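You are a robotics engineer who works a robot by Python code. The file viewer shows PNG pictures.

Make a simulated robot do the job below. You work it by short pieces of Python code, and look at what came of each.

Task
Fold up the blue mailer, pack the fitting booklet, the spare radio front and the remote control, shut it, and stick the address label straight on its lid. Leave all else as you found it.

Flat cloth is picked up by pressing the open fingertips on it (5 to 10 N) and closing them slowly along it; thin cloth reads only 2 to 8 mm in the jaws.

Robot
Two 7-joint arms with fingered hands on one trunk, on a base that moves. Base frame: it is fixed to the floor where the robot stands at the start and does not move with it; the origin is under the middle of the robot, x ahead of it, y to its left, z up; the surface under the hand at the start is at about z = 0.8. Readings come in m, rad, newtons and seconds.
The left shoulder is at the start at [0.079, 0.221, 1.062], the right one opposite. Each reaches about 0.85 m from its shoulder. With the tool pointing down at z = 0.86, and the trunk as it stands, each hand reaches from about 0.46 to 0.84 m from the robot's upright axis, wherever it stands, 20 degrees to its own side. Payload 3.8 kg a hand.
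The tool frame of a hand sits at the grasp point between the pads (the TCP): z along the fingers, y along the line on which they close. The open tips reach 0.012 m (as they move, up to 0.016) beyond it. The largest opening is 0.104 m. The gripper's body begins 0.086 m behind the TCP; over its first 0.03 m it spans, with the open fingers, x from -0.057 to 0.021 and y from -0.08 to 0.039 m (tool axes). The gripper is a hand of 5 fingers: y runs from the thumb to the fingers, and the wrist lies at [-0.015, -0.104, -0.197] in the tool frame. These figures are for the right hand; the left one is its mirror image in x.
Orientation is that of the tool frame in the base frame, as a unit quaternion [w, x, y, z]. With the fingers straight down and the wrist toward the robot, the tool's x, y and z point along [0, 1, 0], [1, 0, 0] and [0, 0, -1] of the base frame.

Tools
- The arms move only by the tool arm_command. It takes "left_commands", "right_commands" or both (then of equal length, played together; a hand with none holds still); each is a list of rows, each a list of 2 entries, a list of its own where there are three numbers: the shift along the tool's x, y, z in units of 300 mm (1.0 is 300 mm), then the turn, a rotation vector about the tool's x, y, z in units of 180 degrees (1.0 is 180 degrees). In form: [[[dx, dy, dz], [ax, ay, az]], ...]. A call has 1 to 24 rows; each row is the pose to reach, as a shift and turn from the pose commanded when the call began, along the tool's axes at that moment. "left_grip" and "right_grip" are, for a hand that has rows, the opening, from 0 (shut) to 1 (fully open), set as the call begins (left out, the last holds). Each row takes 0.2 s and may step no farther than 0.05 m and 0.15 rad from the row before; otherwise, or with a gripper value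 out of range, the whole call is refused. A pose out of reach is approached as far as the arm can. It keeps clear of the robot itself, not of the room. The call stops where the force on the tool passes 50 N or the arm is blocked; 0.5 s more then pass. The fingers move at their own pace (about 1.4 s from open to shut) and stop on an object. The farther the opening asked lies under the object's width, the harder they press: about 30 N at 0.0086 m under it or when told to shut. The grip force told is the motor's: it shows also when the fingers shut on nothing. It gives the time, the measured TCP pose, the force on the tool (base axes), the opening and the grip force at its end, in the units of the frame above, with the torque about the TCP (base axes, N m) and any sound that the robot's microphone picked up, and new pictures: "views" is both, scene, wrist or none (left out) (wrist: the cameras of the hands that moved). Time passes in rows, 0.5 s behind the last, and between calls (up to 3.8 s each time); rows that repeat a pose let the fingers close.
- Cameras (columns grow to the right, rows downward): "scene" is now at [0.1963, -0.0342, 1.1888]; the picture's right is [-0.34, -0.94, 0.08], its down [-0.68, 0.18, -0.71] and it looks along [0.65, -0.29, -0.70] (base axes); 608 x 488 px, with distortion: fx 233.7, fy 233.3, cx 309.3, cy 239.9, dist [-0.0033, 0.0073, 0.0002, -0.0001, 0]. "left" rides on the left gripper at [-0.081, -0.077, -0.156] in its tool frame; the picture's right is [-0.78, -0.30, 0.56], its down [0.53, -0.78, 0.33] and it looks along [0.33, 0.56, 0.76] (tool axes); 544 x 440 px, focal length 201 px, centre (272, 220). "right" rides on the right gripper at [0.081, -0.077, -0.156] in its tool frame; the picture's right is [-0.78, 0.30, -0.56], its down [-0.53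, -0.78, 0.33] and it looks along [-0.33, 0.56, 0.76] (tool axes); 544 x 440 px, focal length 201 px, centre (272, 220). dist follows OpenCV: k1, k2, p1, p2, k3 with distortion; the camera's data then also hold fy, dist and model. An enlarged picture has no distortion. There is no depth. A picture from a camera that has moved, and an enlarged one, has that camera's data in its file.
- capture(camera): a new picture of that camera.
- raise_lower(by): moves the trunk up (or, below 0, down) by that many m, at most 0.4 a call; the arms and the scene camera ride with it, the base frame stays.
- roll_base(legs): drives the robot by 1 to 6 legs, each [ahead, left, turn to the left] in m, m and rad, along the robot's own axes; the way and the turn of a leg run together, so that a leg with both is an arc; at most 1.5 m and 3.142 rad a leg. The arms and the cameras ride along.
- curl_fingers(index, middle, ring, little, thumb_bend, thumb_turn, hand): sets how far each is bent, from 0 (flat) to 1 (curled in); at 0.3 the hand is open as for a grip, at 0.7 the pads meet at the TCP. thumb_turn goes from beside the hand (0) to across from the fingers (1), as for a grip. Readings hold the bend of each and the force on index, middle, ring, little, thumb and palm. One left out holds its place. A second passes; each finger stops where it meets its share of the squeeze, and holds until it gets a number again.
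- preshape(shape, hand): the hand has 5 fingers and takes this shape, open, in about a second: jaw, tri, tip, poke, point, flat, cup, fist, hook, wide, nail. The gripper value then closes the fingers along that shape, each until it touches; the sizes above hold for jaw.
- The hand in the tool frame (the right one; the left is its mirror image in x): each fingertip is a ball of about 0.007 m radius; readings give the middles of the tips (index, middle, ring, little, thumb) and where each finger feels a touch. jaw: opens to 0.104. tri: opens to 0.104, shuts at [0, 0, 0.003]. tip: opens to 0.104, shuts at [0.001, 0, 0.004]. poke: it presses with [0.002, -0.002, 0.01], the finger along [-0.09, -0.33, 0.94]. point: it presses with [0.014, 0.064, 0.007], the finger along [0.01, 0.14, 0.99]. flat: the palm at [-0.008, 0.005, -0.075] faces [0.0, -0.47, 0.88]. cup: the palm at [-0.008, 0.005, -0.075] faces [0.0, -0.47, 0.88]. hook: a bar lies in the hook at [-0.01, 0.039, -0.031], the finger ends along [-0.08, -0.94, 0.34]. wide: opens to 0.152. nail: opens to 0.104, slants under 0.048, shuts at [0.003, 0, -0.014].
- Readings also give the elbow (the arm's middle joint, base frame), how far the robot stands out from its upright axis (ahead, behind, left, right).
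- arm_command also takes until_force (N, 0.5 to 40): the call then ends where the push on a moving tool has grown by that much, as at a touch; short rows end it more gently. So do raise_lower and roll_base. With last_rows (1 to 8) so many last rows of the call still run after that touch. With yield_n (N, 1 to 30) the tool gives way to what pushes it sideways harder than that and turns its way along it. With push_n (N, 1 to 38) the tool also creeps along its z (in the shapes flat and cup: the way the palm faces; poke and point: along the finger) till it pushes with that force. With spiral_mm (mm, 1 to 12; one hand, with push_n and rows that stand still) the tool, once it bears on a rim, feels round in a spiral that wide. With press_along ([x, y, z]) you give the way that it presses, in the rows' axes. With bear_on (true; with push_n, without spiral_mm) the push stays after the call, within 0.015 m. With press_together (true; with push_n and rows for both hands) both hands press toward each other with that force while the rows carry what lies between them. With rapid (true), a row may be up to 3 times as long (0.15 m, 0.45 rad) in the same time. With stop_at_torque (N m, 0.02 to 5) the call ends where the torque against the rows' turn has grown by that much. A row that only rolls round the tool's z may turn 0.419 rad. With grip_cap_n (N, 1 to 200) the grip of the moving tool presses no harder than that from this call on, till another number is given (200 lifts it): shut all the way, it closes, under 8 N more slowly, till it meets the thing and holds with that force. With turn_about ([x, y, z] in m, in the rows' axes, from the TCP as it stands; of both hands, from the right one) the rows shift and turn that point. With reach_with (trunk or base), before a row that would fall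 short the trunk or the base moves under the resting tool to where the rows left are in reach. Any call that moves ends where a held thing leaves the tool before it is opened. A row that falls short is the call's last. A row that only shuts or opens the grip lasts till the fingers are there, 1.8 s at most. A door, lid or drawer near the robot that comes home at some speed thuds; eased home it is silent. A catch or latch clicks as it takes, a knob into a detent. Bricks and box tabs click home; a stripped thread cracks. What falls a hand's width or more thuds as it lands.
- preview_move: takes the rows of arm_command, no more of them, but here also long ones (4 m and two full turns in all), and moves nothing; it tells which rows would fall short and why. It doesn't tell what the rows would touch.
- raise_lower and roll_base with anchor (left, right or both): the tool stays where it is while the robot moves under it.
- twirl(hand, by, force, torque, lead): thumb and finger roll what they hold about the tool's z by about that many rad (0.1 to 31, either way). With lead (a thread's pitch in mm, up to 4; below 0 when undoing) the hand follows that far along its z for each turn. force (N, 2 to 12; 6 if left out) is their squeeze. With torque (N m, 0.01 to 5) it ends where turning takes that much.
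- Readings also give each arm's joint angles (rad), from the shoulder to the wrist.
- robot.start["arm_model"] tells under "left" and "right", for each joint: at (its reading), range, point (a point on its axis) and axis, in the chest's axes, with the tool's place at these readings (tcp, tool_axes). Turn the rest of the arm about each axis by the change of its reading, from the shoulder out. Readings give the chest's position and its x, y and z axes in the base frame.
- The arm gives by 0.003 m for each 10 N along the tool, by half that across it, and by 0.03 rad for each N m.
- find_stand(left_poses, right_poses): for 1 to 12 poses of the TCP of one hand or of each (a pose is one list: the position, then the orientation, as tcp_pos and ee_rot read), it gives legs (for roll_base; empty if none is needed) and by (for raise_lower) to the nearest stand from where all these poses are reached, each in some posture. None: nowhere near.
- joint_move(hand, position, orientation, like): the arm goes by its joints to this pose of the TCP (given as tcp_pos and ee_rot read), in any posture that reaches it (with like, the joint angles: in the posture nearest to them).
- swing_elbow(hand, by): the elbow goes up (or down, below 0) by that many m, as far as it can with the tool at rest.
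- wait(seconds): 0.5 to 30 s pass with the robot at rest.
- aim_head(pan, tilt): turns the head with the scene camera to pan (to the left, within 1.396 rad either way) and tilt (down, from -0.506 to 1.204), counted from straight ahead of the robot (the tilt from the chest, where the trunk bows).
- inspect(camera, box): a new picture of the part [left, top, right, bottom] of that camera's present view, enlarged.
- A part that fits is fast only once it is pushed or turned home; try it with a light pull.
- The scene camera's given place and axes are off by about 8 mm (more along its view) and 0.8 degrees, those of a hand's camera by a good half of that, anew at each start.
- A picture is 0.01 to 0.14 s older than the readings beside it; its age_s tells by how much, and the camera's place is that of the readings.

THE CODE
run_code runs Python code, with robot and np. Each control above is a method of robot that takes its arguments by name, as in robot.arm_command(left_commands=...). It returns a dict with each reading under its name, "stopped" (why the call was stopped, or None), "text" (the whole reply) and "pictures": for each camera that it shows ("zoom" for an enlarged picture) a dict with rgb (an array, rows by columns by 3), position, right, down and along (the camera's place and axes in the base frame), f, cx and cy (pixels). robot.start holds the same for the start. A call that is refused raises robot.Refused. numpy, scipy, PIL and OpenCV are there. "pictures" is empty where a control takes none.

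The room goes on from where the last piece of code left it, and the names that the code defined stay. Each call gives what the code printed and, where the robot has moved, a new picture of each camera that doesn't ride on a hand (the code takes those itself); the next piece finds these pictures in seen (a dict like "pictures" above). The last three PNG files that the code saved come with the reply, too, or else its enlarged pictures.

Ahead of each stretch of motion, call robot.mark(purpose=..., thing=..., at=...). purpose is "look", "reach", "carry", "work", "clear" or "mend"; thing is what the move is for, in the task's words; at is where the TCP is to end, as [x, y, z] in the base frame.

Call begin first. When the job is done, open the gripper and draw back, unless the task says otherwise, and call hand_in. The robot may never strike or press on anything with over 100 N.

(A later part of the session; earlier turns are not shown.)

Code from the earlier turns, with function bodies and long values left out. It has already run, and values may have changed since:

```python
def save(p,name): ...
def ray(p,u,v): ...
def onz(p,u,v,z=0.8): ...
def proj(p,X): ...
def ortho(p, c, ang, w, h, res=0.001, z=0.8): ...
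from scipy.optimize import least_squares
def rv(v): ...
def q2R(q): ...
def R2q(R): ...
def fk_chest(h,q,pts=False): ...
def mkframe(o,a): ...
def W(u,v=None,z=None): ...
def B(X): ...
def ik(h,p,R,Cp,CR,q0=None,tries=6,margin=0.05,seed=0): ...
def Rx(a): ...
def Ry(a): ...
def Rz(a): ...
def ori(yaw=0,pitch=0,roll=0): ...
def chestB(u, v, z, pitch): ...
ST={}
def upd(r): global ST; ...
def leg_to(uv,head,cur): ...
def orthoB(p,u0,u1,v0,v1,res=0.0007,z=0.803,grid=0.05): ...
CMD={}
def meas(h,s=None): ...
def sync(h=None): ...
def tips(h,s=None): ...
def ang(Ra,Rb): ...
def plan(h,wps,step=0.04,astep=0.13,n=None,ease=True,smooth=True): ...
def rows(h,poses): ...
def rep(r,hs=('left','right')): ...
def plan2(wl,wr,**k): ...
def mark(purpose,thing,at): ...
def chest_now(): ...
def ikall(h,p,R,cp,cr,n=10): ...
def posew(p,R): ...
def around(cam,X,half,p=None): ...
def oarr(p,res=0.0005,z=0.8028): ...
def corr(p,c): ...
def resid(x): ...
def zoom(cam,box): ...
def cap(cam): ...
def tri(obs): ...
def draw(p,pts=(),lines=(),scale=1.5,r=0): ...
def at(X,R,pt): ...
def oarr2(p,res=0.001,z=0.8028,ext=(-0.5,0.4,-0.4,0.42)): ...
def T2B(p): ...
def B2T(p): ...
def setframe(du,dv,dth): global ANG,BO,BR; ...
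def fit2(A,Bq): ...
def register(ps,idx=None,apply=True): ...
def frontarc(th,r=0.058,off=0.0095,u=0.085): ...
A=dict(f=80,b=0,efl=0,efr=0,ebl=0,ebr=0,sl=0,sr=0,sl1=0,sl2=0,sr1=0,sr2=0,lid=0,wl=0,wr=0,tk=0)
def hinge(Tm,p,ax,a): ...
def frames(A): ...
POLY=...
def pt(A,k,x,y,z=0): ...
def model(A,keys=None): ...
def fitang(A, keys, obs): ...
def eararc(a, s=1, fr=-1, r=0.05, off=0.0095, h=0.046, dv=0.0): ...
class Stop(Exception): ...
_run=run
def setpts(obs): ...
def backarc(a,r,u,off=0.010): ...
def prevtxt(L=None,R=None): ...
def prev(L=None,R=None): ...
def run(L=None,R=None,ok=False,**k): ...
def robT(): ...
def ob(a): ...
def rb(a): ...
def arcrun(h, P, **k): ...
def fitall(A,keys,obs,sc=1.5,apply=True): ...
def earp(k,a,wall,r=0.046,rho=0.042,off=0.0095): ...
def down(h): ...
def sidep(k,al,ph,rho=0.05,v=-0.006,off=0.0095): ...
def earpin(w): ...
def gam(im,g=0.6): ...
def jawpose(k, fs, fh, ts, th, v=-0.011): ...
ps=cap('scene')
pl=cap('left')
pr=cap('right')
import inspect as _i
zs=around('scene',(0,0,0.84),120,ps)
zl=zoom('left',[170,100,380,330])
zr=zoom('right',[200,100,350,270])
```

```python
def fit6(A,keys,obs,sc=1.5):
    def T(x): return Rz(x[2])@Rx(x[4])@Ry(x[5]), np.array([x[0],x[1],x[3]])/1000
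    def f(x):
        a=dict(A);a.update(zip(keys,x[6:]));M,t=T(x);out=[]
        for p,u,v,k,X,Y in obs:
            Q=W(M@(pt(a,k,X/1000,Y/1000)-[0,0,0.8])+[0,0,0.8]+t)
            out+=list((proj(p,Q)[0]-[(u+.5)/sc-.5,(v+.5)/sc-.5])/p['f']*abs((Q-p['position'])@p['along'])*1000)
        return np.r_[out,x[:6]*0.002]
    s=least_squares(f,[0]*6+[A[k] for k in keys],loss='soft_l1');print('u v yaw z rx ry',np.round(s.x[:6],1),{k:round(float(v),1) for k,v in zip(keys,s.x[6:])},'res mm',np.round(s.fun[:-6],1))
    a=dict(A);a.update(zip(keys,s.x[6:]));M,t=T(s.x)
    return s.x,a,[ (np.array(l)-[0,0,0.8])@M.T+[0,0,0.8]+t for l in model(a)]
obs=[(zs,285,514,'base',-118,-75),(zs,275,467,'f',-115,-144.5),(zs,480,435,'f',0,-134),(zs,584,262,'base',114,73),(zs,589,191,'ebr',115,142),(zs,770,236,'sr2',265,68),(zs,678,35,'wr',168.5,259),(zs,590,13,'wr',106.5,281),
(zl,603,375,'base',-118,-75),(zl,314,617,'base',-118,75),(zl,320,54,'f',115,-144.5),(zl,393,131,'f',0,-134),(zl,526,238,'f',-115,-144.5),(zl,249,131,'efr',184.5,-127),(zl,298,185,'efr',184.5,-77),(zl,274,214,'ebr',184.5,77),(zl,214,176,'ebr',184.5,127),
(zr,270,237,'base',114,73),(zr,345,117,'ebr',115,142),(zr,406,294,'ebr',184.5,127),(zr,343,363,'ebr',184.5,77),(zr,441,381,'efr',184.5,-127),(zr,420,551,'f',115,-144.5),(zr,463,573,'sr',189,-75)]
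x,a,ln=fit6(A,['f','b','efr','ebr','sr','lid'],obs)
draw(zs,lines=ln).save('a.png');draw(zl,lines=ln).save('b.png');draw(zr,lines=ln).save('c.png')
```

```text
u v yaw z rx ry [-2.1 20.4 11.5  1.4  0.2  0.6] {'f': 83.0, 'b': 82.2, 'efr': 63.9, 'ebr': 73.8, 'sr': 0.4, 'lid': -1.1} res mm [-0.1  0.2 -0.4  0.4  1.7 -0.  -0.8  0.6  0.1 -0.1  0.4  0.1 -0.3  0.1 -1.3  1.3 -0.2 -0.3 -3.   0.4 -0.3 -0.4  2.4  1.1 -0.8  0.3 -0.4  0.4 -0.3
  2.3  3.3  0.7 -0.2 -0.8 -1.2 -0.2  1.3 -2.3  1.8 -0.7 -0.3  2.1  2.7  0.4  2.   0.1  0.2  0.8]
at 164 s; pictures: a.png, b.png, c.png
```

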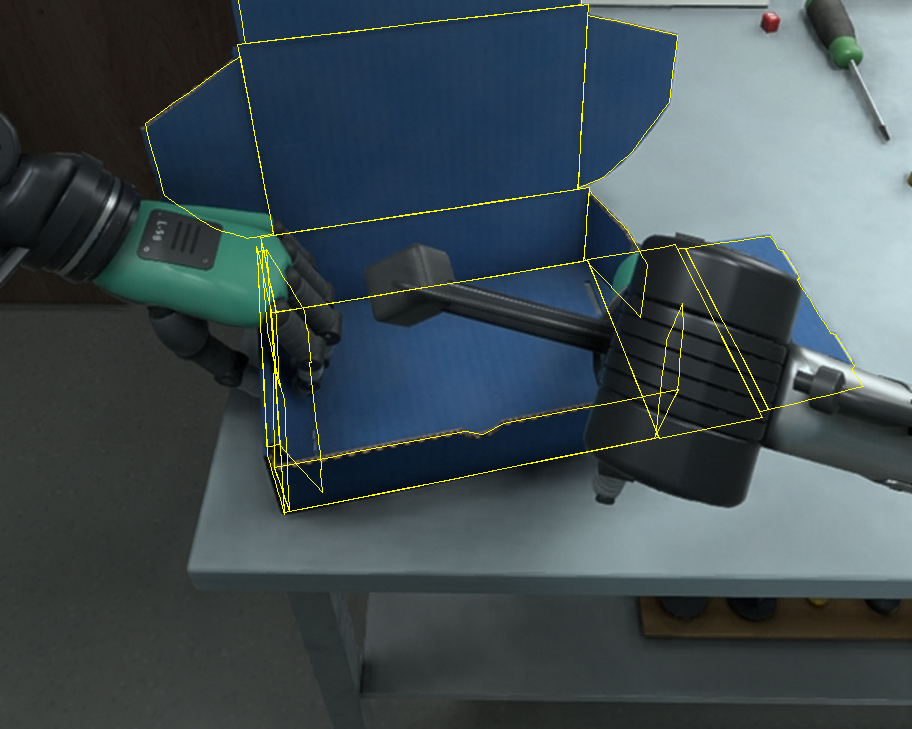

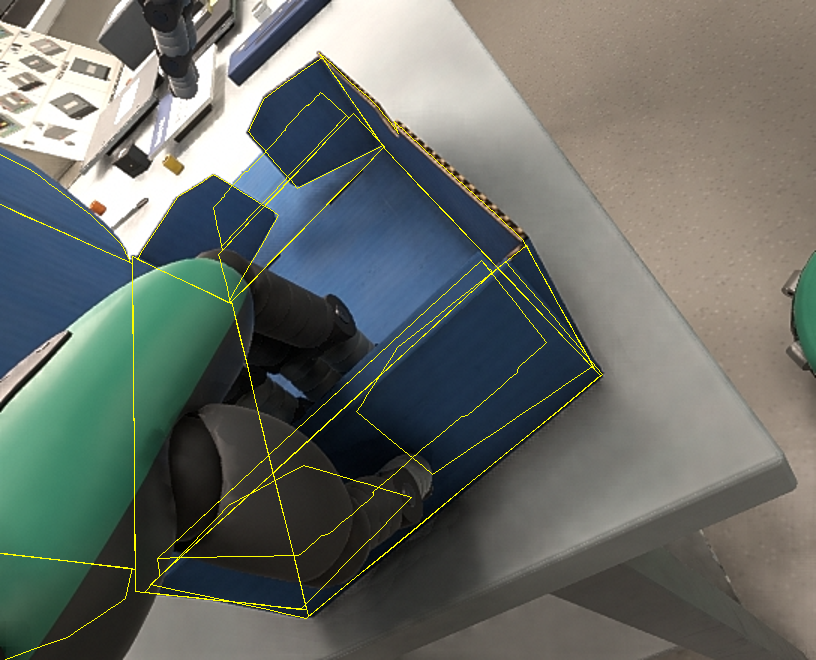

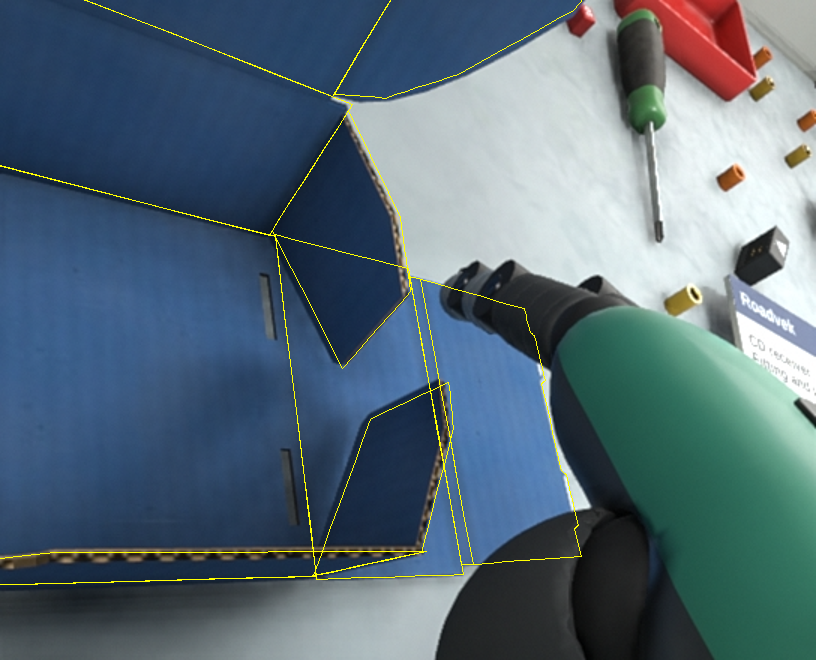

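```python
setframe(x[0]/1000,x[1]/1000,np.radians(x[2])); A.update({k:a[k] for k in ['f','b','efr','ebr']})
r=robot.capture(camera='right'); print([k for k in r.keys()])
print(ST['right_fingertips'], ST.get('right_finger bends'), [k for k in ST if k.startswith('right')])
C=pt(A,'ebr',0.161,0.139); print('corner',C, pt(dict(A,b=88),'ebr',0.161,0.139))
print(tips('left'), meas('left'))
zl2=zoom('left',[270,160,330,210]); gam(draw(zl2,scale=1.5)).save('a.png')
zs2=around('scene',(-0.11,-0.04,0.85),40); gam(draw(zs2,scale=1.5)).save('b.png')
zr2=zoom('right',[0,100,120,270]); gam(draw(zr2,scale=1.5)).save('c.png')
```

```text
box in table frame [-0.1373 -0.0562] 12.71540139693273
['stopped', 'text', 'taken', 'pictures']
[[0.011, 0.09, -0.0171], [-0.0111, 0.1006, -0.0153], [-0.0319, 0.0973, -0.0237], [-0.051, 0.0691, -0.0278], [0.0022, -0.0462, 0.0026]] None ['right_tcp_pos', 'right_ee_rot', 'right_ft_force', 'right_mean force', 'right_torque', 'right_finger_gap', 'right_gripper_force', 'right_shape', 'right_bend', 'right_finger forces', 'right_fingertips', 'right_joint angles', 'right_elbow']
corner [0.1278 0.039  0.8718] [0.1278 0.0321 0.8679]
[[-0.101  -0.0149  0.8383]
 [-0.1014  0.0015  0.8388]
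 [-0.1016  0.0185  0.8429]
 [-0.0949  0.0331  0.8534]
 [-0.1278 -0.0065  0.8367]] (array([-0.1192, -0.0061,  0.839 ]), array([[ 0.2004,  0.9668,  0.1583],
       [ 0.9797, -0.1981, -0.0306],
       [ 0.0018,  0.1612, -0.9869]]))
at 164 s; pictures: a.png, b.png, c.png
```

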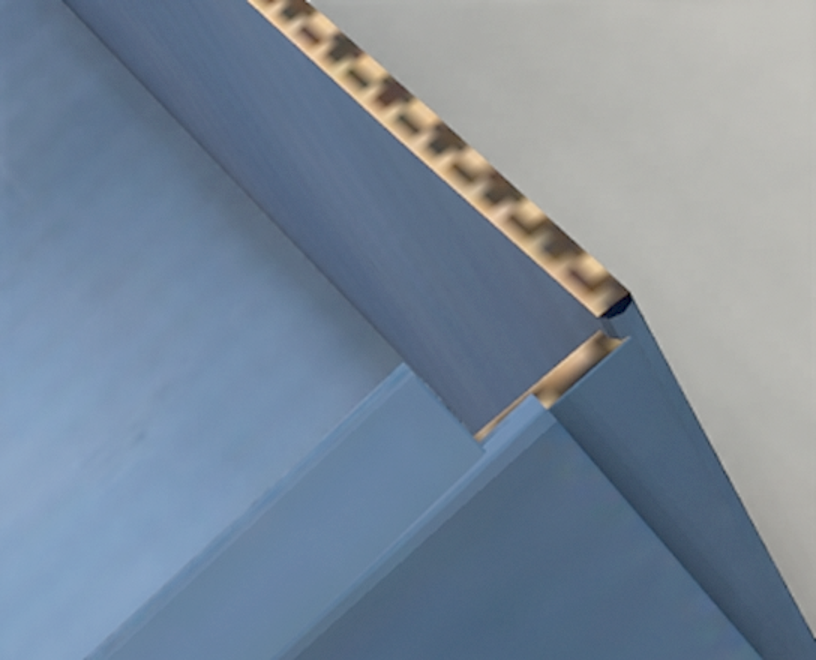

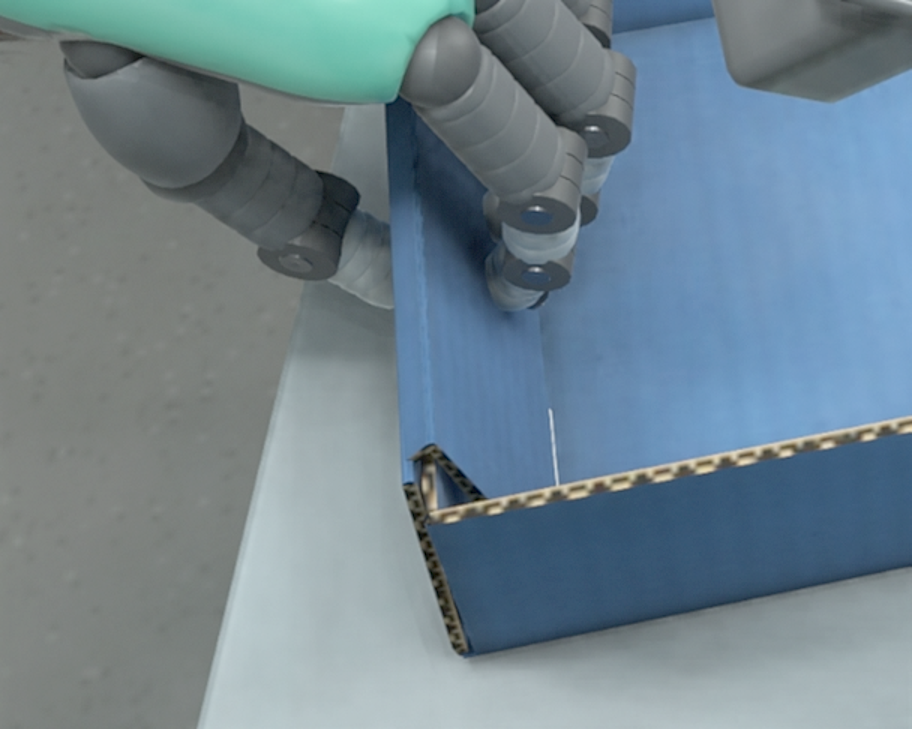

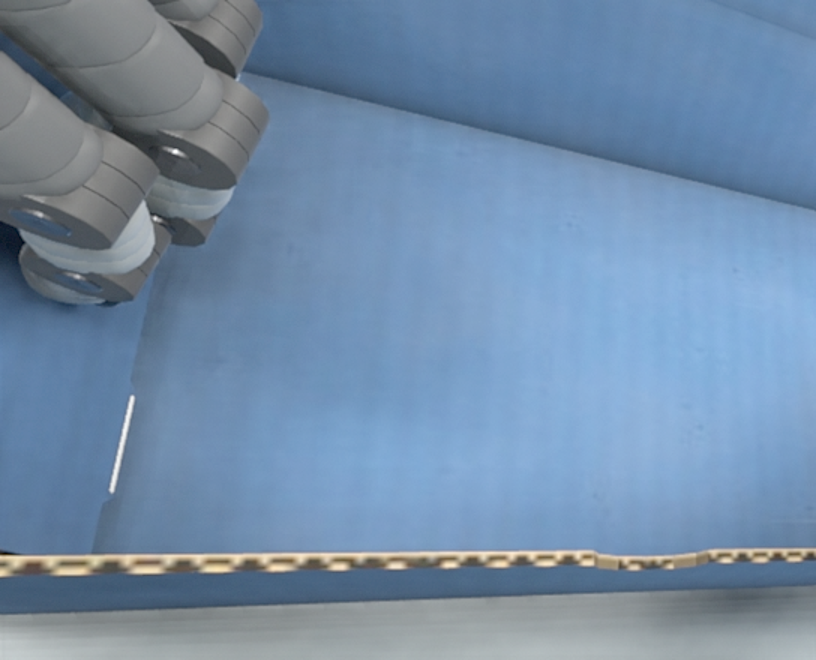

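```python
Rb=ori(-8,0)
THB=np.array([0.0022,-0.0462,0.0026])
def betapose(vt,zt,R=Rb):
    # u so that the middle finger's line passes over the ear's corner
    p,_=at((0.1,vt,zt),R,THB)
    c=R.T@(np.array([0.1278,0.036,0.87])-p)
    p=p+np.array([(c[0]+0.011)/R[0,0],0,0])
    return p,R
p1=betapose(-0.096,0.868); p2=betapose(-0.086,0.840)
print(p1[0],p2[0],CMD['right'][0], p2[0]+Rb@THB)
mark('reach','front and back walls of the mailer',p2[0])
P=plan('right',[(p1[0]+[0,0,0.012],Rb),p1],step=0.02)
r=run(R=P)
print(ST['right_fingertips'],ST['right_bend']); print(tips('right'))
pr=cap('right');draw(pr,pts=[C]).save('c.png')
zr=around('right',C,50,pr);draw(zr,pts=[C]).save('b.png')
```

```text
[ 0.1045 -0.0506  0.8706] [ 0.1059 -0.0406  0.8426] [ 0.0777 -0.1     0.895 ] [ 0.0973 -0.086   0.84  ]
t 165.6 stopped: None
  left tcp [-0.1192 -0.0061  0.8389] err [-2.3  0.1  2.4] 0.005 F [-1.7 -0.7  2.7] gap 0.019 gf 30.2 ff [12.8, 8.8, 2.0, 0.0, 25.6, 0.0]
  right tcp [ 0.1048 -0.0512  0.8701] err [ 0.3 -0.7 -0.5] 0.01 F [0.3 0.1 0. ] gap 0.1347 gf 0.1 ff [0.0, 0.0, 0.1, 0.0, 0.1, 0.0]
  > left_touch: [[-0.0054, 0.014, 0.0028], [0.0109, 0.012, 0.0039], [0.0255, 0.0082, -0.0005], -, [0.0, -0.0029, 0.0011]]
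  > right joints allow a turn about the tool's z of: [1.745, -4.014]
[[0.0119, 0.0961, -0.025], [-0.0118, 0.106, -0.0201], [-0.0319, 0.0973, -0.0237], [-0.0543, 0.0769, -0.0381], [0.0017, -0.0512, 0.0032]] [0.0, 0.0, 0.0, 0.0, 0.32, 1.0]
[[ 0.1056  0.0457  0.8948]
 [ 0.1304  0.0523  0.89  ]
 [ 0.1491  0.0411  0.8938]
 [ 0.1686  0.0179  0.9084]
 [ 0.0964 -0.1018  0.867 ]]
at 166 s; pictures: scene, c.png, b.png
```

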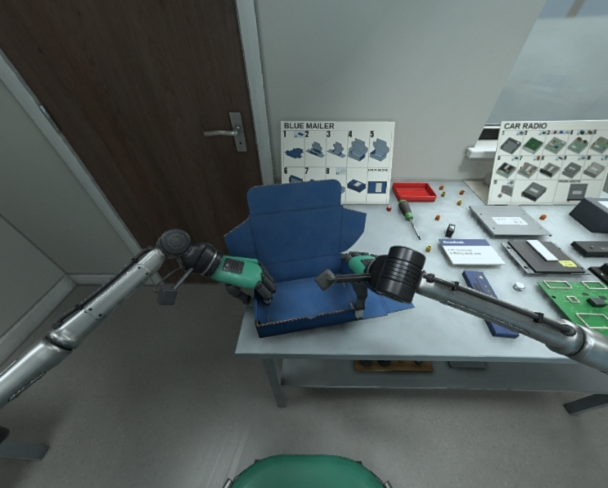

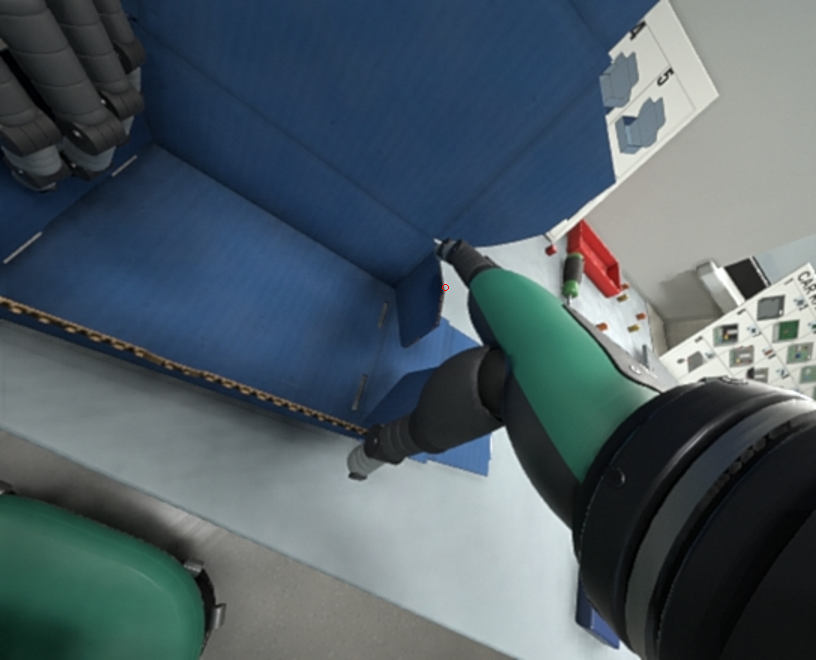

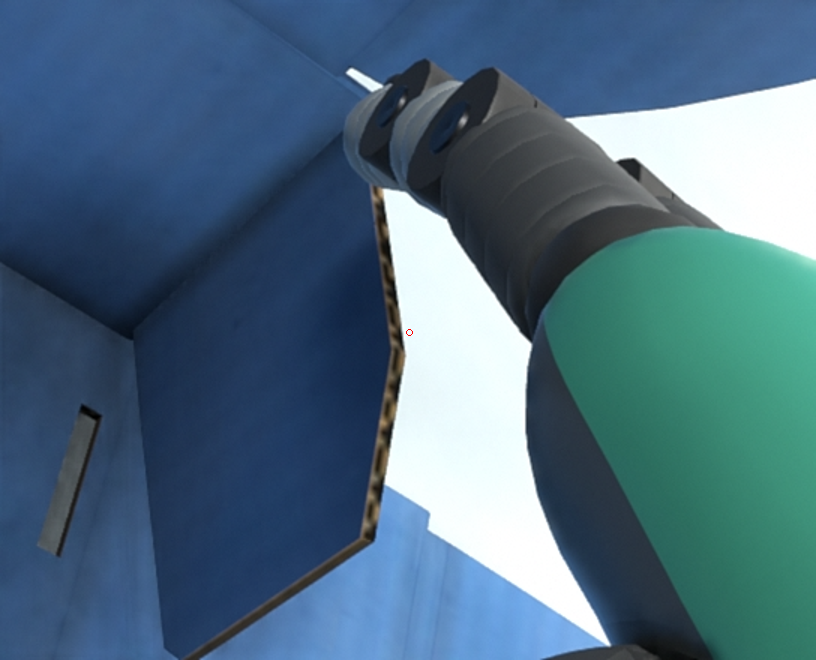

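```python
zl=around('left',(0.125,0.0,0.85),40); gam(draw(zl,pts=[C]),0.8).save('a.png')
for nm,(u,v) in dict(corner=(397,352),tip=(369,540)).items():
    for z in ([0.870,0.872] if nm=='corner' else [0.862,0.864]): print(nm,B(onz(zr,(u+.5)/1.5-.5,(v+.5)/1.5-.5,z)))
print(pt(A,'ebr',0.1845,0.127))
```

```text
corner [0.1275 0.0361 0.87  ]
corner [0.1261 0.0342 0.872 ]
tip [0.1335 0.0093 0.862 ]
tip [0.1322 0.0077 0.864 ]
[0.1344 0.015  0.8629]
at 166 s; pictures: a.png
```

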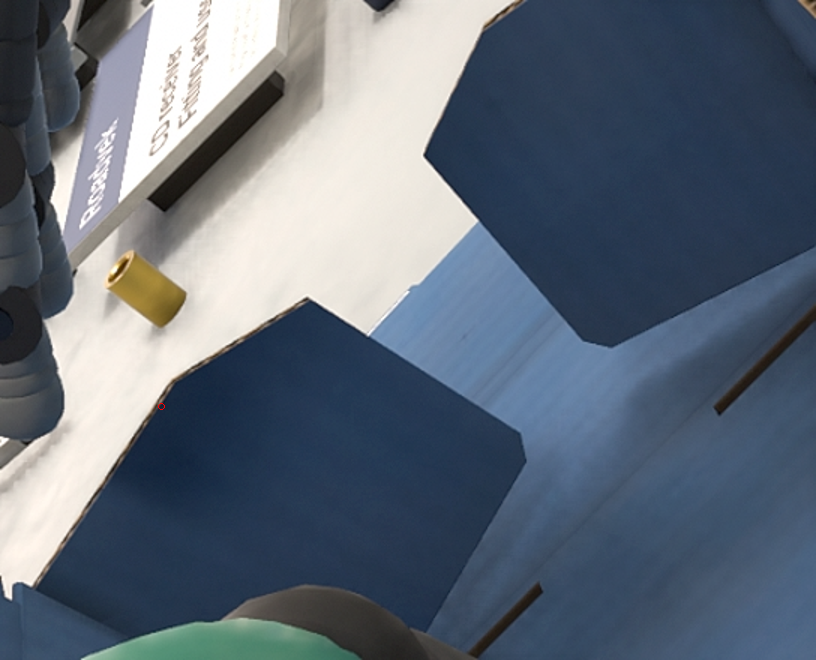

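```python
def T15(*o): return tri([(p,(u+.5)/1.5-.5,(v+.5)/1.5-.5) for p,u,v in o])
print(T15((zl,172,383),(zr,397,352)),T15((zl,307,298),(zr,369,540)),T15((zl,523,455),(zr,178,660)))
```

```text
(array([0.1253, 0.0334, 0.8735]), [0.5, 0.5]) (array([0.1322, 0.0081, 0.8642]), [0.4, 0.4]) (array([0.1328, 0.0052, 0.8148]), [0.6, 0.6])
at 166 s; pictures: none, as the robot has not moved
```

```python
MT=np.array([-0.0118,0.106,-0.0201])
q1=at((0.1240,0.041,0.884),Rb,MT);q2=at((0.1243,0.035,0.872),Rb,MT)
mark('work','front and back walls of the mailer',q2[0])
P=plan('right',[q1],step=0.008,ease=False)
P+= [(q1[0]+(q2[0]-q1[0])*t,Rb) for t in (0.4,0.7,1.0)]
r=run(R=P,ok=True)
print(tips('right'),ST['right_bend'])
zl=around('left',(0.125,0.0,0.85),40); gam(draw(zl),0.8).save('a.png')
zr=around('right',C,50);gam(draw(zr),0.8).save('b.png')
```

```text
t 167.1 stopped: None
  left tcp [-0.1192 -0.0061  0.8389] err [-2.3  0.1  2.4] 0.005 F [-0.4 -0.8  3. ] gap 0.019 gf 30.2 ff [13.0, 8.7, 1.9, 0.0, 25.5, 0.1]
  right tcp [ 0.0976 -0.0684  0.8523] err [-0.3 -0.1  0.4] 0.009 F [-0.  -0.7  1.4] gap 0.1347 gf 0.7 ff [0.1, 1.3, 0.0, 0.0, 0.0, 0.0]
  > left_touch: [[-0.0062, 0.015, 0.0024], [0.0112, 0.0117, 0.0038], [0.0255, 0.009, -0.0007], -, [0.0002, -0.0031, 0.0009]]
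  > right_touch: [-, [-0.0147, 0.1141, -0.0195], -, -, -]
  > right joints allow a turn about the tool's z of: [0.873, -4.014]
[[ 0.0986  0.0283  0.8778]
 [ 0.1229  0.0359  0.8727]
 [ 0.1422  0.0236  0.8768]
 [ 0.1597 -0.0004  0.8882]
 [ 0.089  -0.1189  0.8488]] [0.0, 0.0, 0.0, 0.01, 0.32, 1.0]
at 167 s; pictures: scene, a.png, b.png
```

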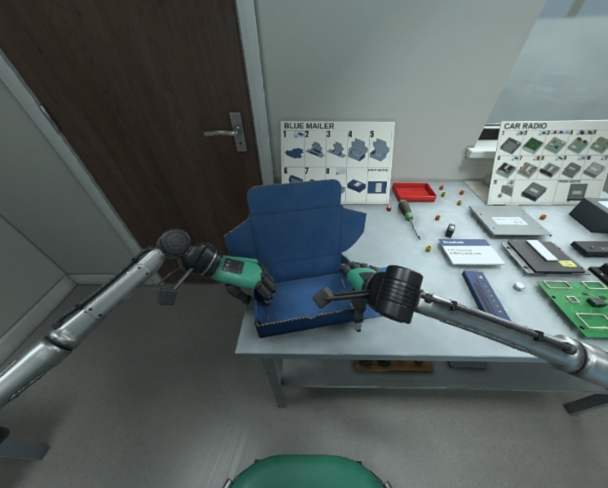

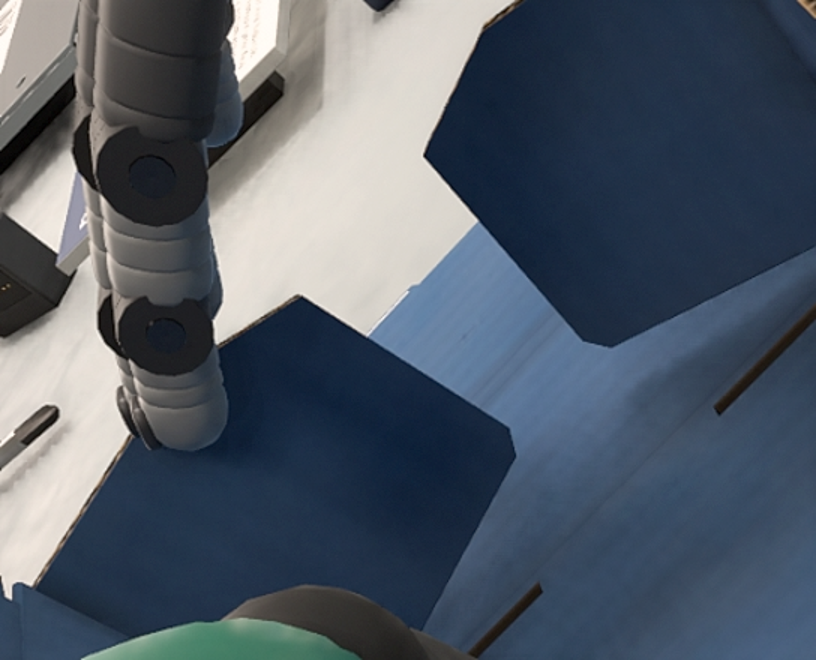

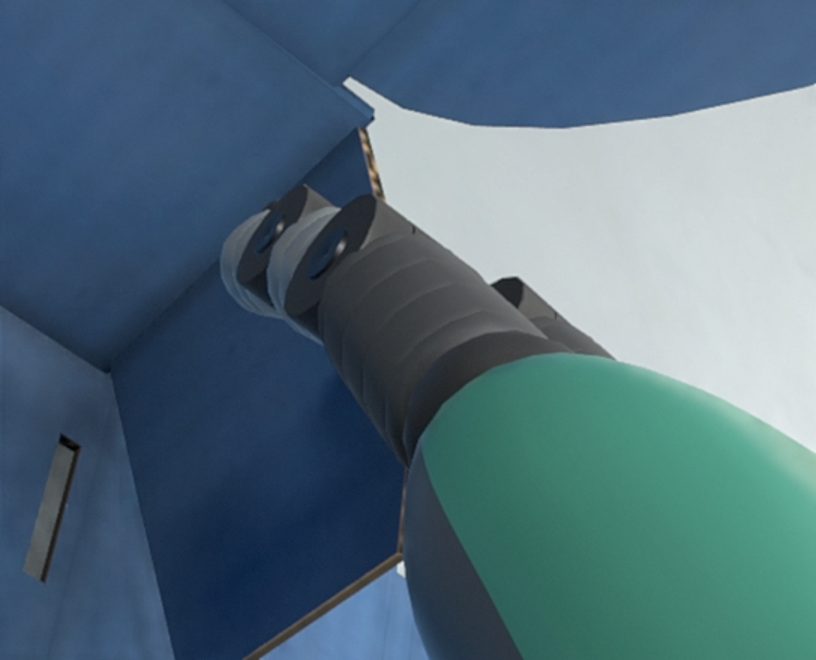

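```python
FC=np.array([-0.02,0.051,-0.043])
for yaw in (70,80,90):
  for pit in (33,):
    R=ori(yaw,pit); q=at((0.131,-0.001,0.868),R,FC)
    P=plan('right',[(CMD['right'][0]+[0,0,0.04],None),(q[0]+[0,0,0.04],R),q])
    print(yaw,pit,q[0],len(P),prevtxt(None,P)[:400])
```

```text
70 33 [ 0.1423 -0.0264  0.8042] 15 every row is in reach
80 33 [ 0.1466 -0.0241  0.8042] 16 every row is in reach
90 33 [ 0.1504 -0.021   0.8042] 17 every row is in reach
at 167 s; pictures: scene
```

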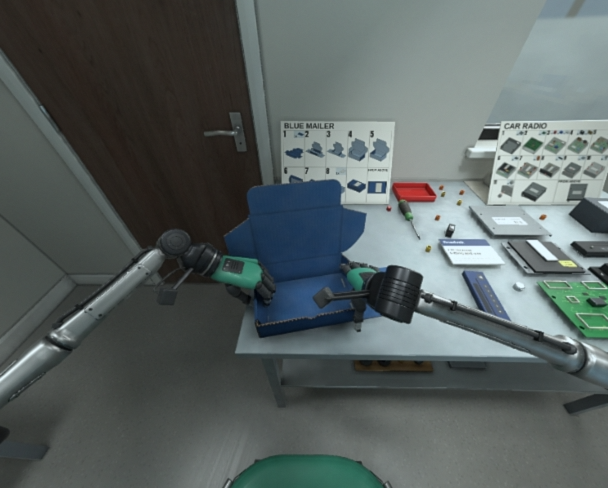

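```python
Rf=ori(85,33); qf=at((0.131,-0.001,0.868),Rf,FC)
mark('mend','front and back walls of the mailer',qf[0])
q1=at((0.120,0.032,0.895),ori(-4,0),MT); q2=at((0.105,0.02,0.925),ori(35,10),MT)
r=arcrun('right',plan('right',[q1,q2]),quiet=True)
r=upd(robot.preshape(shape='flat',hand='right'));rep(r)
print(ST['right_fingertips'],ST['right_bend'])
T=np.array(ST['right_fingertips']); print(qf[0]+T@Rf.T)
```

```text
t 169.8 stopped: None
  left tcp [-0.1192 -0.0061  0.8389] err [-2.3  0.1  2.4] 0.005 F [-0.9 -0.9  2.2] gap 0.019 gf 30.1 ff [12.9, 8.6, 2.0, 0.0, 25.2, 0.0]
  right tcp [ 0.1538 -0.0697  0.888 ] err [ 0.6 -0.2  1.2] 0.003 F [-0.4  0.5 -0.1] gap 0.0961 gf 0.2 ff [0.0, 0.1, 0.0, 0.1, 0.1, 0.0]
  > left_touch: [[-0.0061, 0.0135, 0.003], [0.0113, 0.012, 0.0027], [0.0263, 0.0088, -0.0011], -, [-0.0002, -0.0029, 0.001]]
[[0.0119, 0.0961, -0.025], [-0.0099, 0.1061, -0.0187], [-0.0319, 0.0973, -0.0237], [-0.0538, 0.0762, -0.0356], [0.0482, 0.0525, -0.0463]] [0.0, 0.0, 0.0, 0.0, 0.33, 0.14]
[[ 0.0808 -0.0286  0.8775]
 [ 0.0709 -0.0059  0.8776]
 [ 0.0829  0.0152  0.877 ]
 [ 0.1089  0.0349  0.8755]
 [ 0.1256 -0.069   0.8716]]
at 170 s; pictures: scene
```

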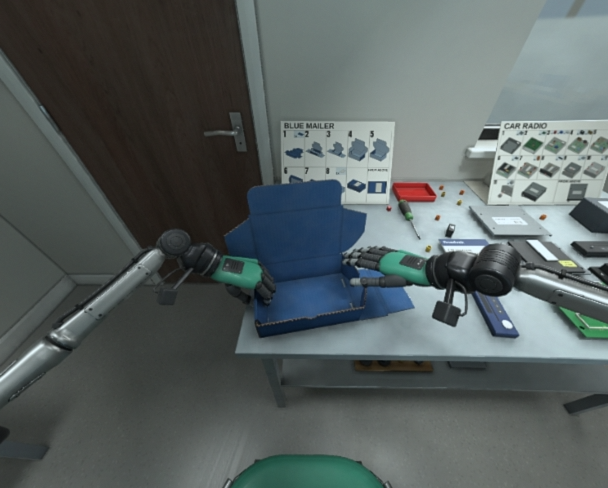

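```python
for yaw in (95,90):
    Rf=ori(yaw,33); qf=at((0.134,-0.001,0.868),Rf,FC)
    P=plan('right',[(qf[0]+[0,0,0.04],ori(yaw-15,27)),(qf[0]+[0,0,0.016],Rf)])
    t=prevtxt(None,P+[qf]);print(yaw,t[:300])
    if 'every row' in t: break
print(qf[0]+T@Rf.T)
r=run(R=P)
print(tips('right'),ST['right_bend'])
zl=around('left',(0.125,0.0,0.86),40); gam(draw(zl),0.8).save('a.png')
zs=around('scene',(0.125,0.0,0.86),55);gam(draw(zs),0.8).save('b.png')
pr=cap('right');draw(pr).save('c.png')
```

```text
95 every row is in reach
[[ 0.0893 -0.0369  0.8775]
 [ 0.0757 -0.0162  0.8776]
 [ 0.0838  0.0066  0.877 ]
 [ 0.106   0.0305  0.8755]
 [ 0.1405 -0.0689  0.8716]]
t 172.3 stopped: None
  left tcp [-0.119  -0.0058  0.8389] err [-2.1  0.4  2.4] 0.008 F [-0.7  0.4  2.1] gap 0.0186 gf 29.8 ff [12.0, 9.0, 2.9, 0.0, 26.2, 0.1]
  right tcp [ 0.1552 -0.0192  0.8193] err [ 0.1 -0.  -0.9] 0.003 F [-0.5 -0.7 -0.1] gap 0.0961 gf 0.1 ff [0.1, 0.0, 0.0, 0.0, 0.0, 0.1]
  > left_touch: [[-0.0053, 0.0139, 0.0031], [0.0112, 0.0099, 0.003], [0.0262, 0.0087, -0.0013], -, [0.0, -0.0029, 0.0014]]
  > right joints allow a turn about the tool's z of: [1.396, -0.349]
[[ 0.0894 -0.0372  0.8925]
 [ 0.0757 -0.0165  0.8926]
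 [ 0.0838  0.0063  0.8921]
 [ 0.1063  0.0313  0.8906]
 [ 0.1376 -0.0613  0.8893]] [0.0, 0.0, 0.0, 0.0, 0.71, 0.0]
at 172 s; pictures: scene, a.png, b.png, c.png
```

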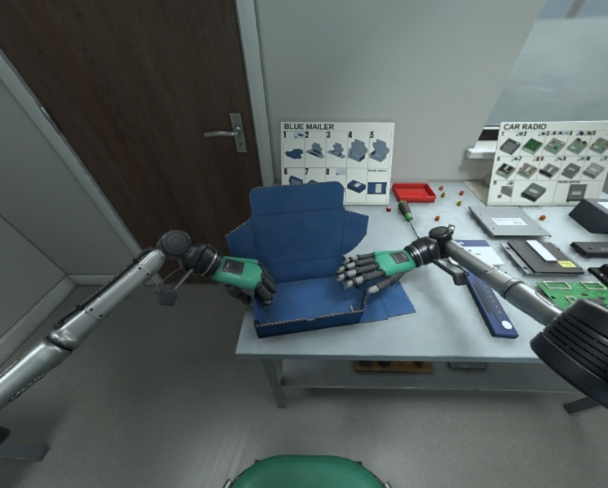

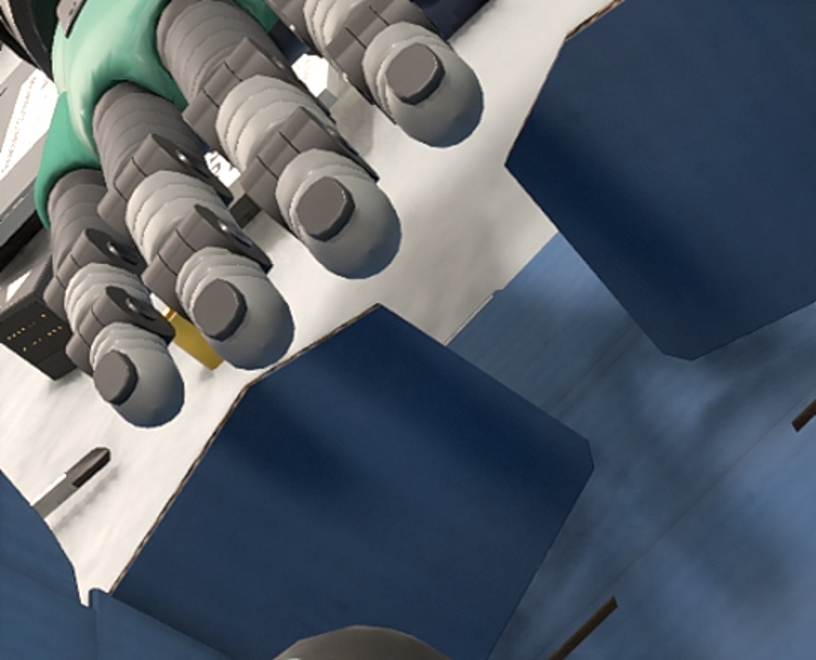

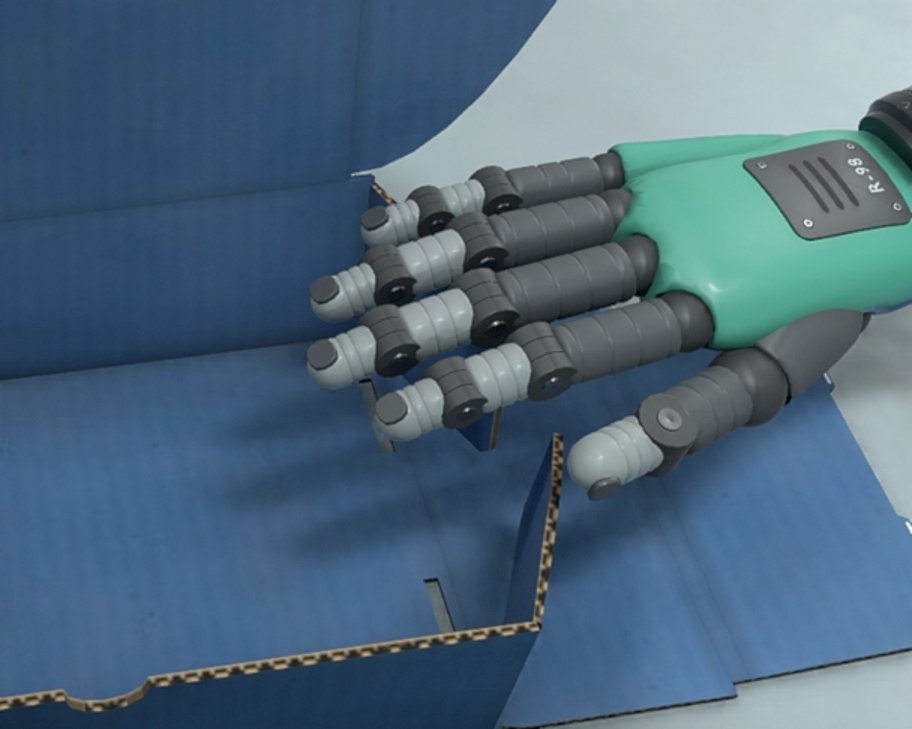

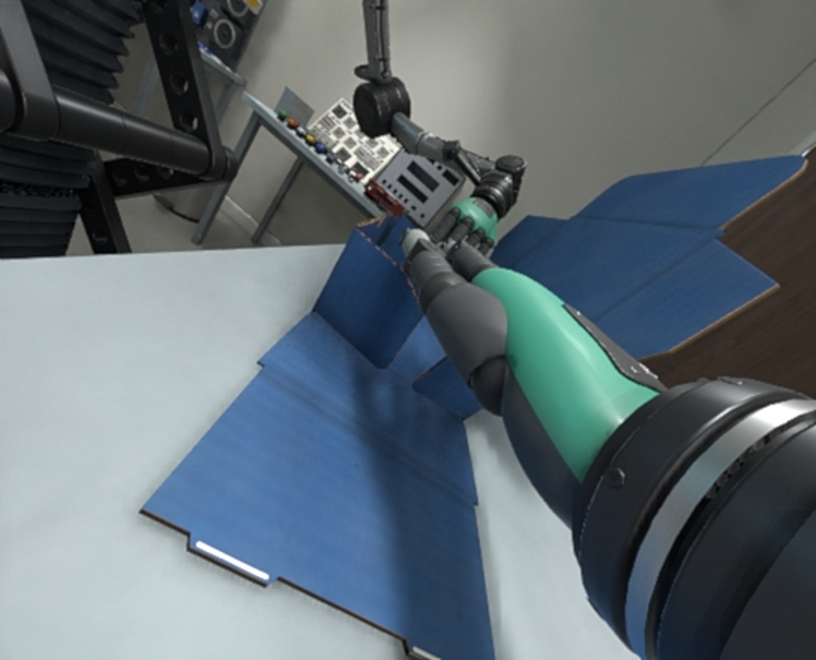

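```python
POLY['efr']=[(115,-77),(184.5,-77),(184.5,-127),(165,-139),(115,-142)]
ps=cap('scene'); zs0=around('scene',(0,0,0.84),120,ps)
obs=[(zs,540,626,'f',115,-144.5),(zs,106,706,'f',0,-134),(zs,558,436,'efr',184.5,-127),(zs,736,696,'sr',189,-75),(zs,374,186,'ebr',115,142),
(zl,507,163,'efr',184.5,-127),(zl,378,304,'ebr',184.5,127),(zl,114,594,'ebr',115,142),(pr,140,514,'sr2',265,-68),(pr,258,364,'sr',189,-75),(pr,314,314,'base',116,-75)]
fitall(A,['f','b','efr','ebr'],obs)
print(tips('right'));print(pt(A,'efr',.165,-.139),pt(A,'ebr',.165,.139))
draw(zs0,lines=model(A)).save('a.png')
```

```text
[ 0.4 -4.  -3.5] {'f': 82.8, 'b': 84.3, 'efr': 64.8, 'ebr': 62.3} res mm [-0.9  0.6 -0.4 -0.2 -0.   0.  -1.2  0.3  0.1  0.3  0.3  0.   0.   0.7  0.6  0.9 -1.6  1.5  0.1  0.9 -2.1  1.3]
box in table frame [-0.1361 -0.06  ] 9.236179217382082
[[ 0.0909 -0.0277  0.8925]
 [ 0.0759 -0.0079  0.8926]
 [ 0.0826  0.0154  0.8921]
 [ 0.1036  0.0417  0.8906]
 [ 0.1405 -0.0488  0.8893]]
[ 0.1363 -0.0373  0.8716] [0.1383 0.0364 0.8705]
at 172 s; pictures: a.png
```

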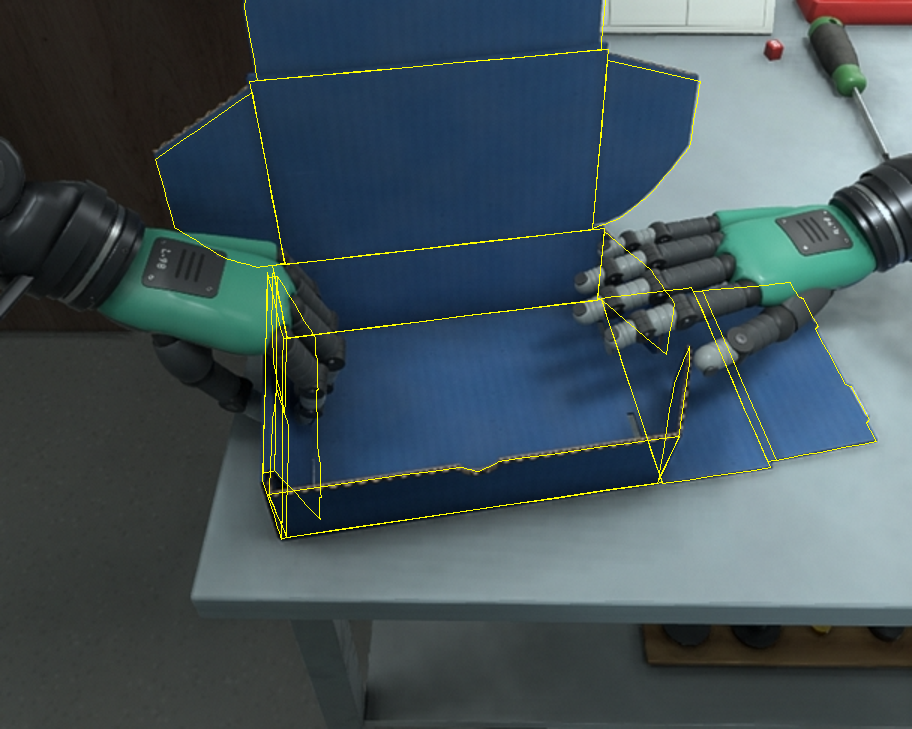

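```python
p,R=CMD['right']
q=(p+[0.003,-0.010,-0.012],R)
mark('work','front and back walls of the mailer',q[0]+[0,0,-0.006])
r=run(R=plan('right',[(p+[0.002,-0.008,-0.004],R),q],step=0.008),quiet=True)
r=run(R=[q]*8,push_n=12,bear_on=True,press_along=down('right'))
print(tips('right'),ST['right_bend'])
zl=around('left',(0.125,0.0,0.85),40); gam(draw(zl),0.8).save('a.png')
zs0=around('scene',(0,0,0.84),120);gam(draw(zs0,lines=model(dict(A,f=88,b=88),['f','b','lid','base'])),0.8).save('b.png')
pr=cap('right');draw(pr).save('c.png')
```

```text
t 175.6 stopped: None
  left tcp [-0.1192 -0.0095  0.8389] err [-2.2 -0.3  2.4] 0.008 F [0.8 3.4 2.2] gap 0.0186 gf 29.7 ff [12.3, 8.8, 3.0, 0.1, 24.8, 0.1]
  right tcp [ 0.1588 -0.0148  0.7951] err [  0.5   1.1 -13.1] 0.025 F [ 2.2 -0.7 14.9] gap 0.0 gf 0.1 ff [5.1, 0.1, 0.0, 9.0, 0.0, 0.0]
  > left_touch: [[-0.0061, 0.0138, 0.0032], [0.0113, 0.0116, 0.0027], [0.0261, 0.0087, -0.0008], -, [-0.0002, -0.0031, 0.0023]]
  > right_touch: [[0.0142, 0.0589, -0.0497], -, -, [-0.0548, 0.0547, -0.0518], -]
  > right joints allow a turn about the tool's z of: [1.396, -0.175]
[[ 0.0943 -0.0386  0.8712]
 [ 0.0804 -0.0185  0.8696]
 [ 0.087   0.0048  0.8694]
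 [ 0.1088  0.0323  0.8697]
 [ 0.1451 -0.0591  0.8645]] [0.0, 0.0, 0.0, 0.0, 0.71, 0.0]
at 176 s; pictures: scene, a.png, b.png, c.png
```

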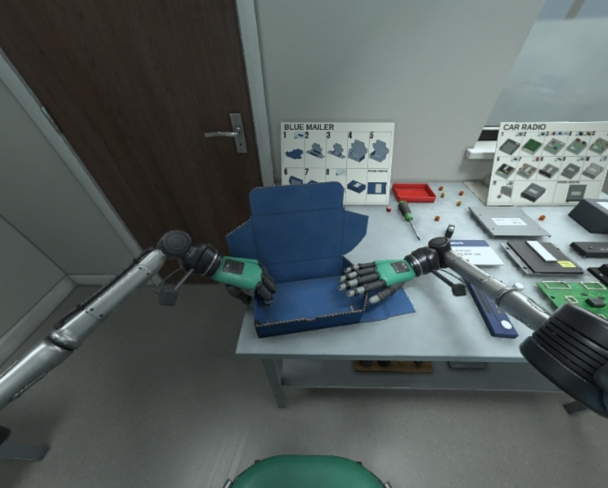

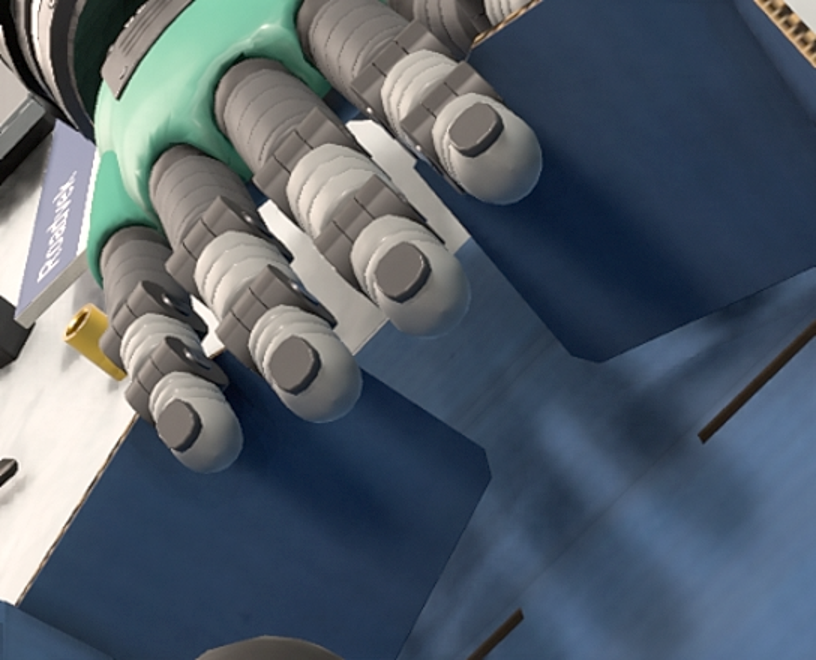

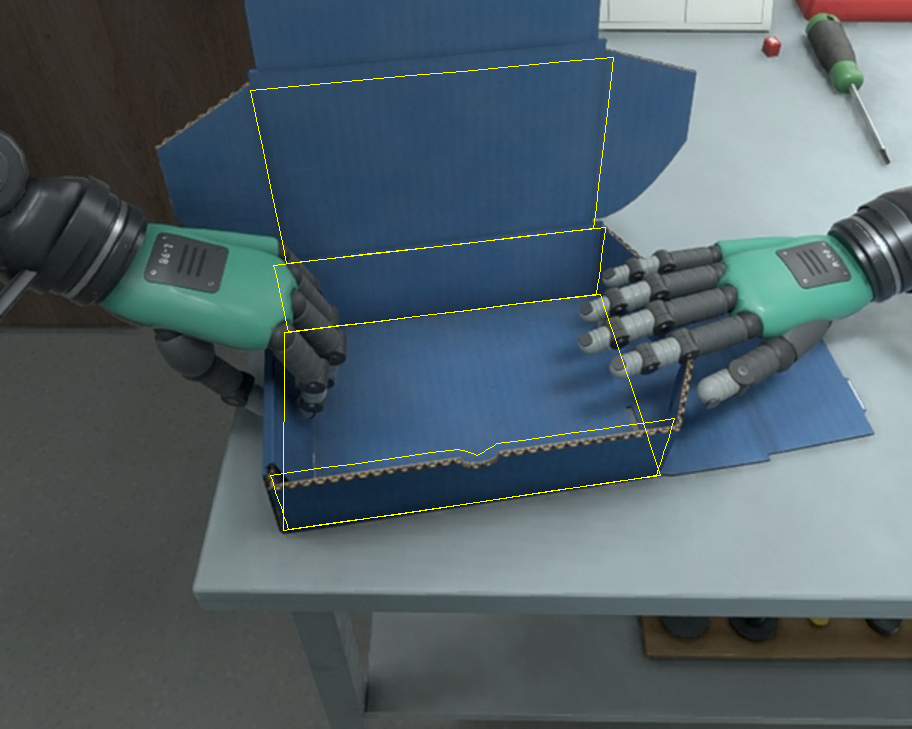

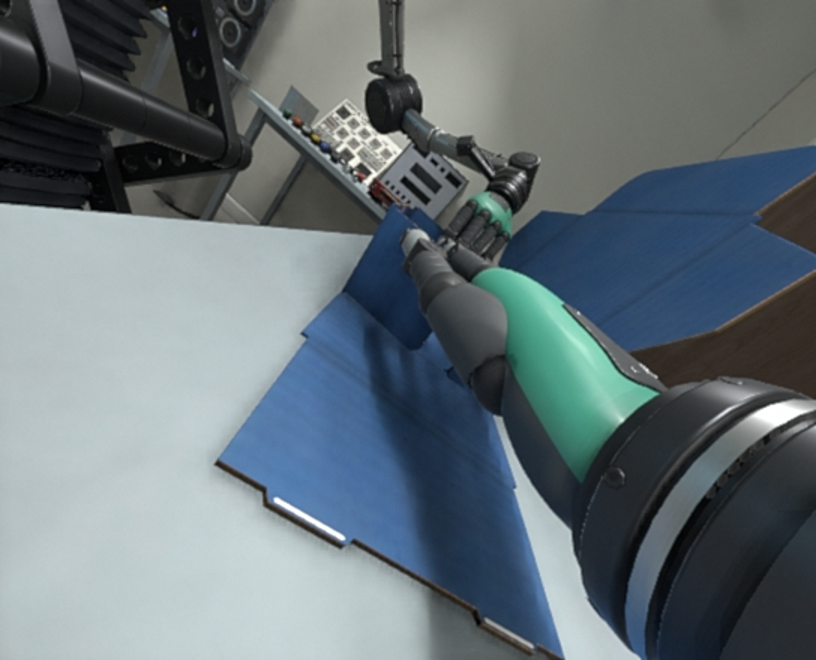

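```python
print(CMD['left'])
pL=np.array([-0.1135,-0.008,0.834]);RL=ori(-94,6)
mark('work','left side wall of the mailer',pL)
r=run(L=plan('left',[(pL,RL)],n=2),lg=0.30,hold=2,ok=True)
print(tips('left'))
zs0=around('scene',(0,0,0.84),120);gam(draw(zs0,lines=model(dict(A,f=88,b=88),['f','b','lid','base'])),0.8).save('a.png')
zs2=around('scene',(-0.11,-0.04,0.85),40); gam(draw(zs2)).save('b.png')
zl2=around('left',(-0.115,-0.07,0.87),30); gam(draw(zl2)).save('c.png')
```

```text
(array([-0.117 , -0.0093,  0.8365]), array([[ 0.1401,  0.978 ,  0.1549],
       [ 0.9901, -0.1383, -0.0219],
       [-0.    ,  0.1564, -0.9877]]))
t 177.2 stopped: None
  left tcp [-0.1151 -0.0079  0.8364] err [-1.6  0.1  2.4] 0.007 F [0.9 0.3 0.6] gap 0.0358 gf 0.1 ff [0.2, 0.6, 0.0, 0.0, 0.0, 0.0]
  right tcp [ 0.1595 -0.0141  0.7921] err [ 0.7  0.6 -3. ] 0.004 F [ 2.1 -1.9 11.3] gap 0.0 gf 0.0 ff [5.6, 0.0, 0.1, 6.2, 0.0, 0.0]
  > left_touch: [-, [0.0107, 0.0198, 0.0064], -, -, -]
  > right_touch: [[0.0134, 0.0595, -0.052], -, -, [-0.0549, 0.0512, -0.0542], -]
  > left joints allow a turn about the tool's z of: [2.443, -2.793]
[[-0.0874 -0.0158  0.8351]
 [-0.0883 -0.0008  0.835 ]
 [-0.0902  0.018   0.8387]
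 [-0.0887  0.0335  0.8517]
 [-0.139  -0.0061  0.8308]]
at 177 s; pictures: scene, a.png, b.png, c.png
```

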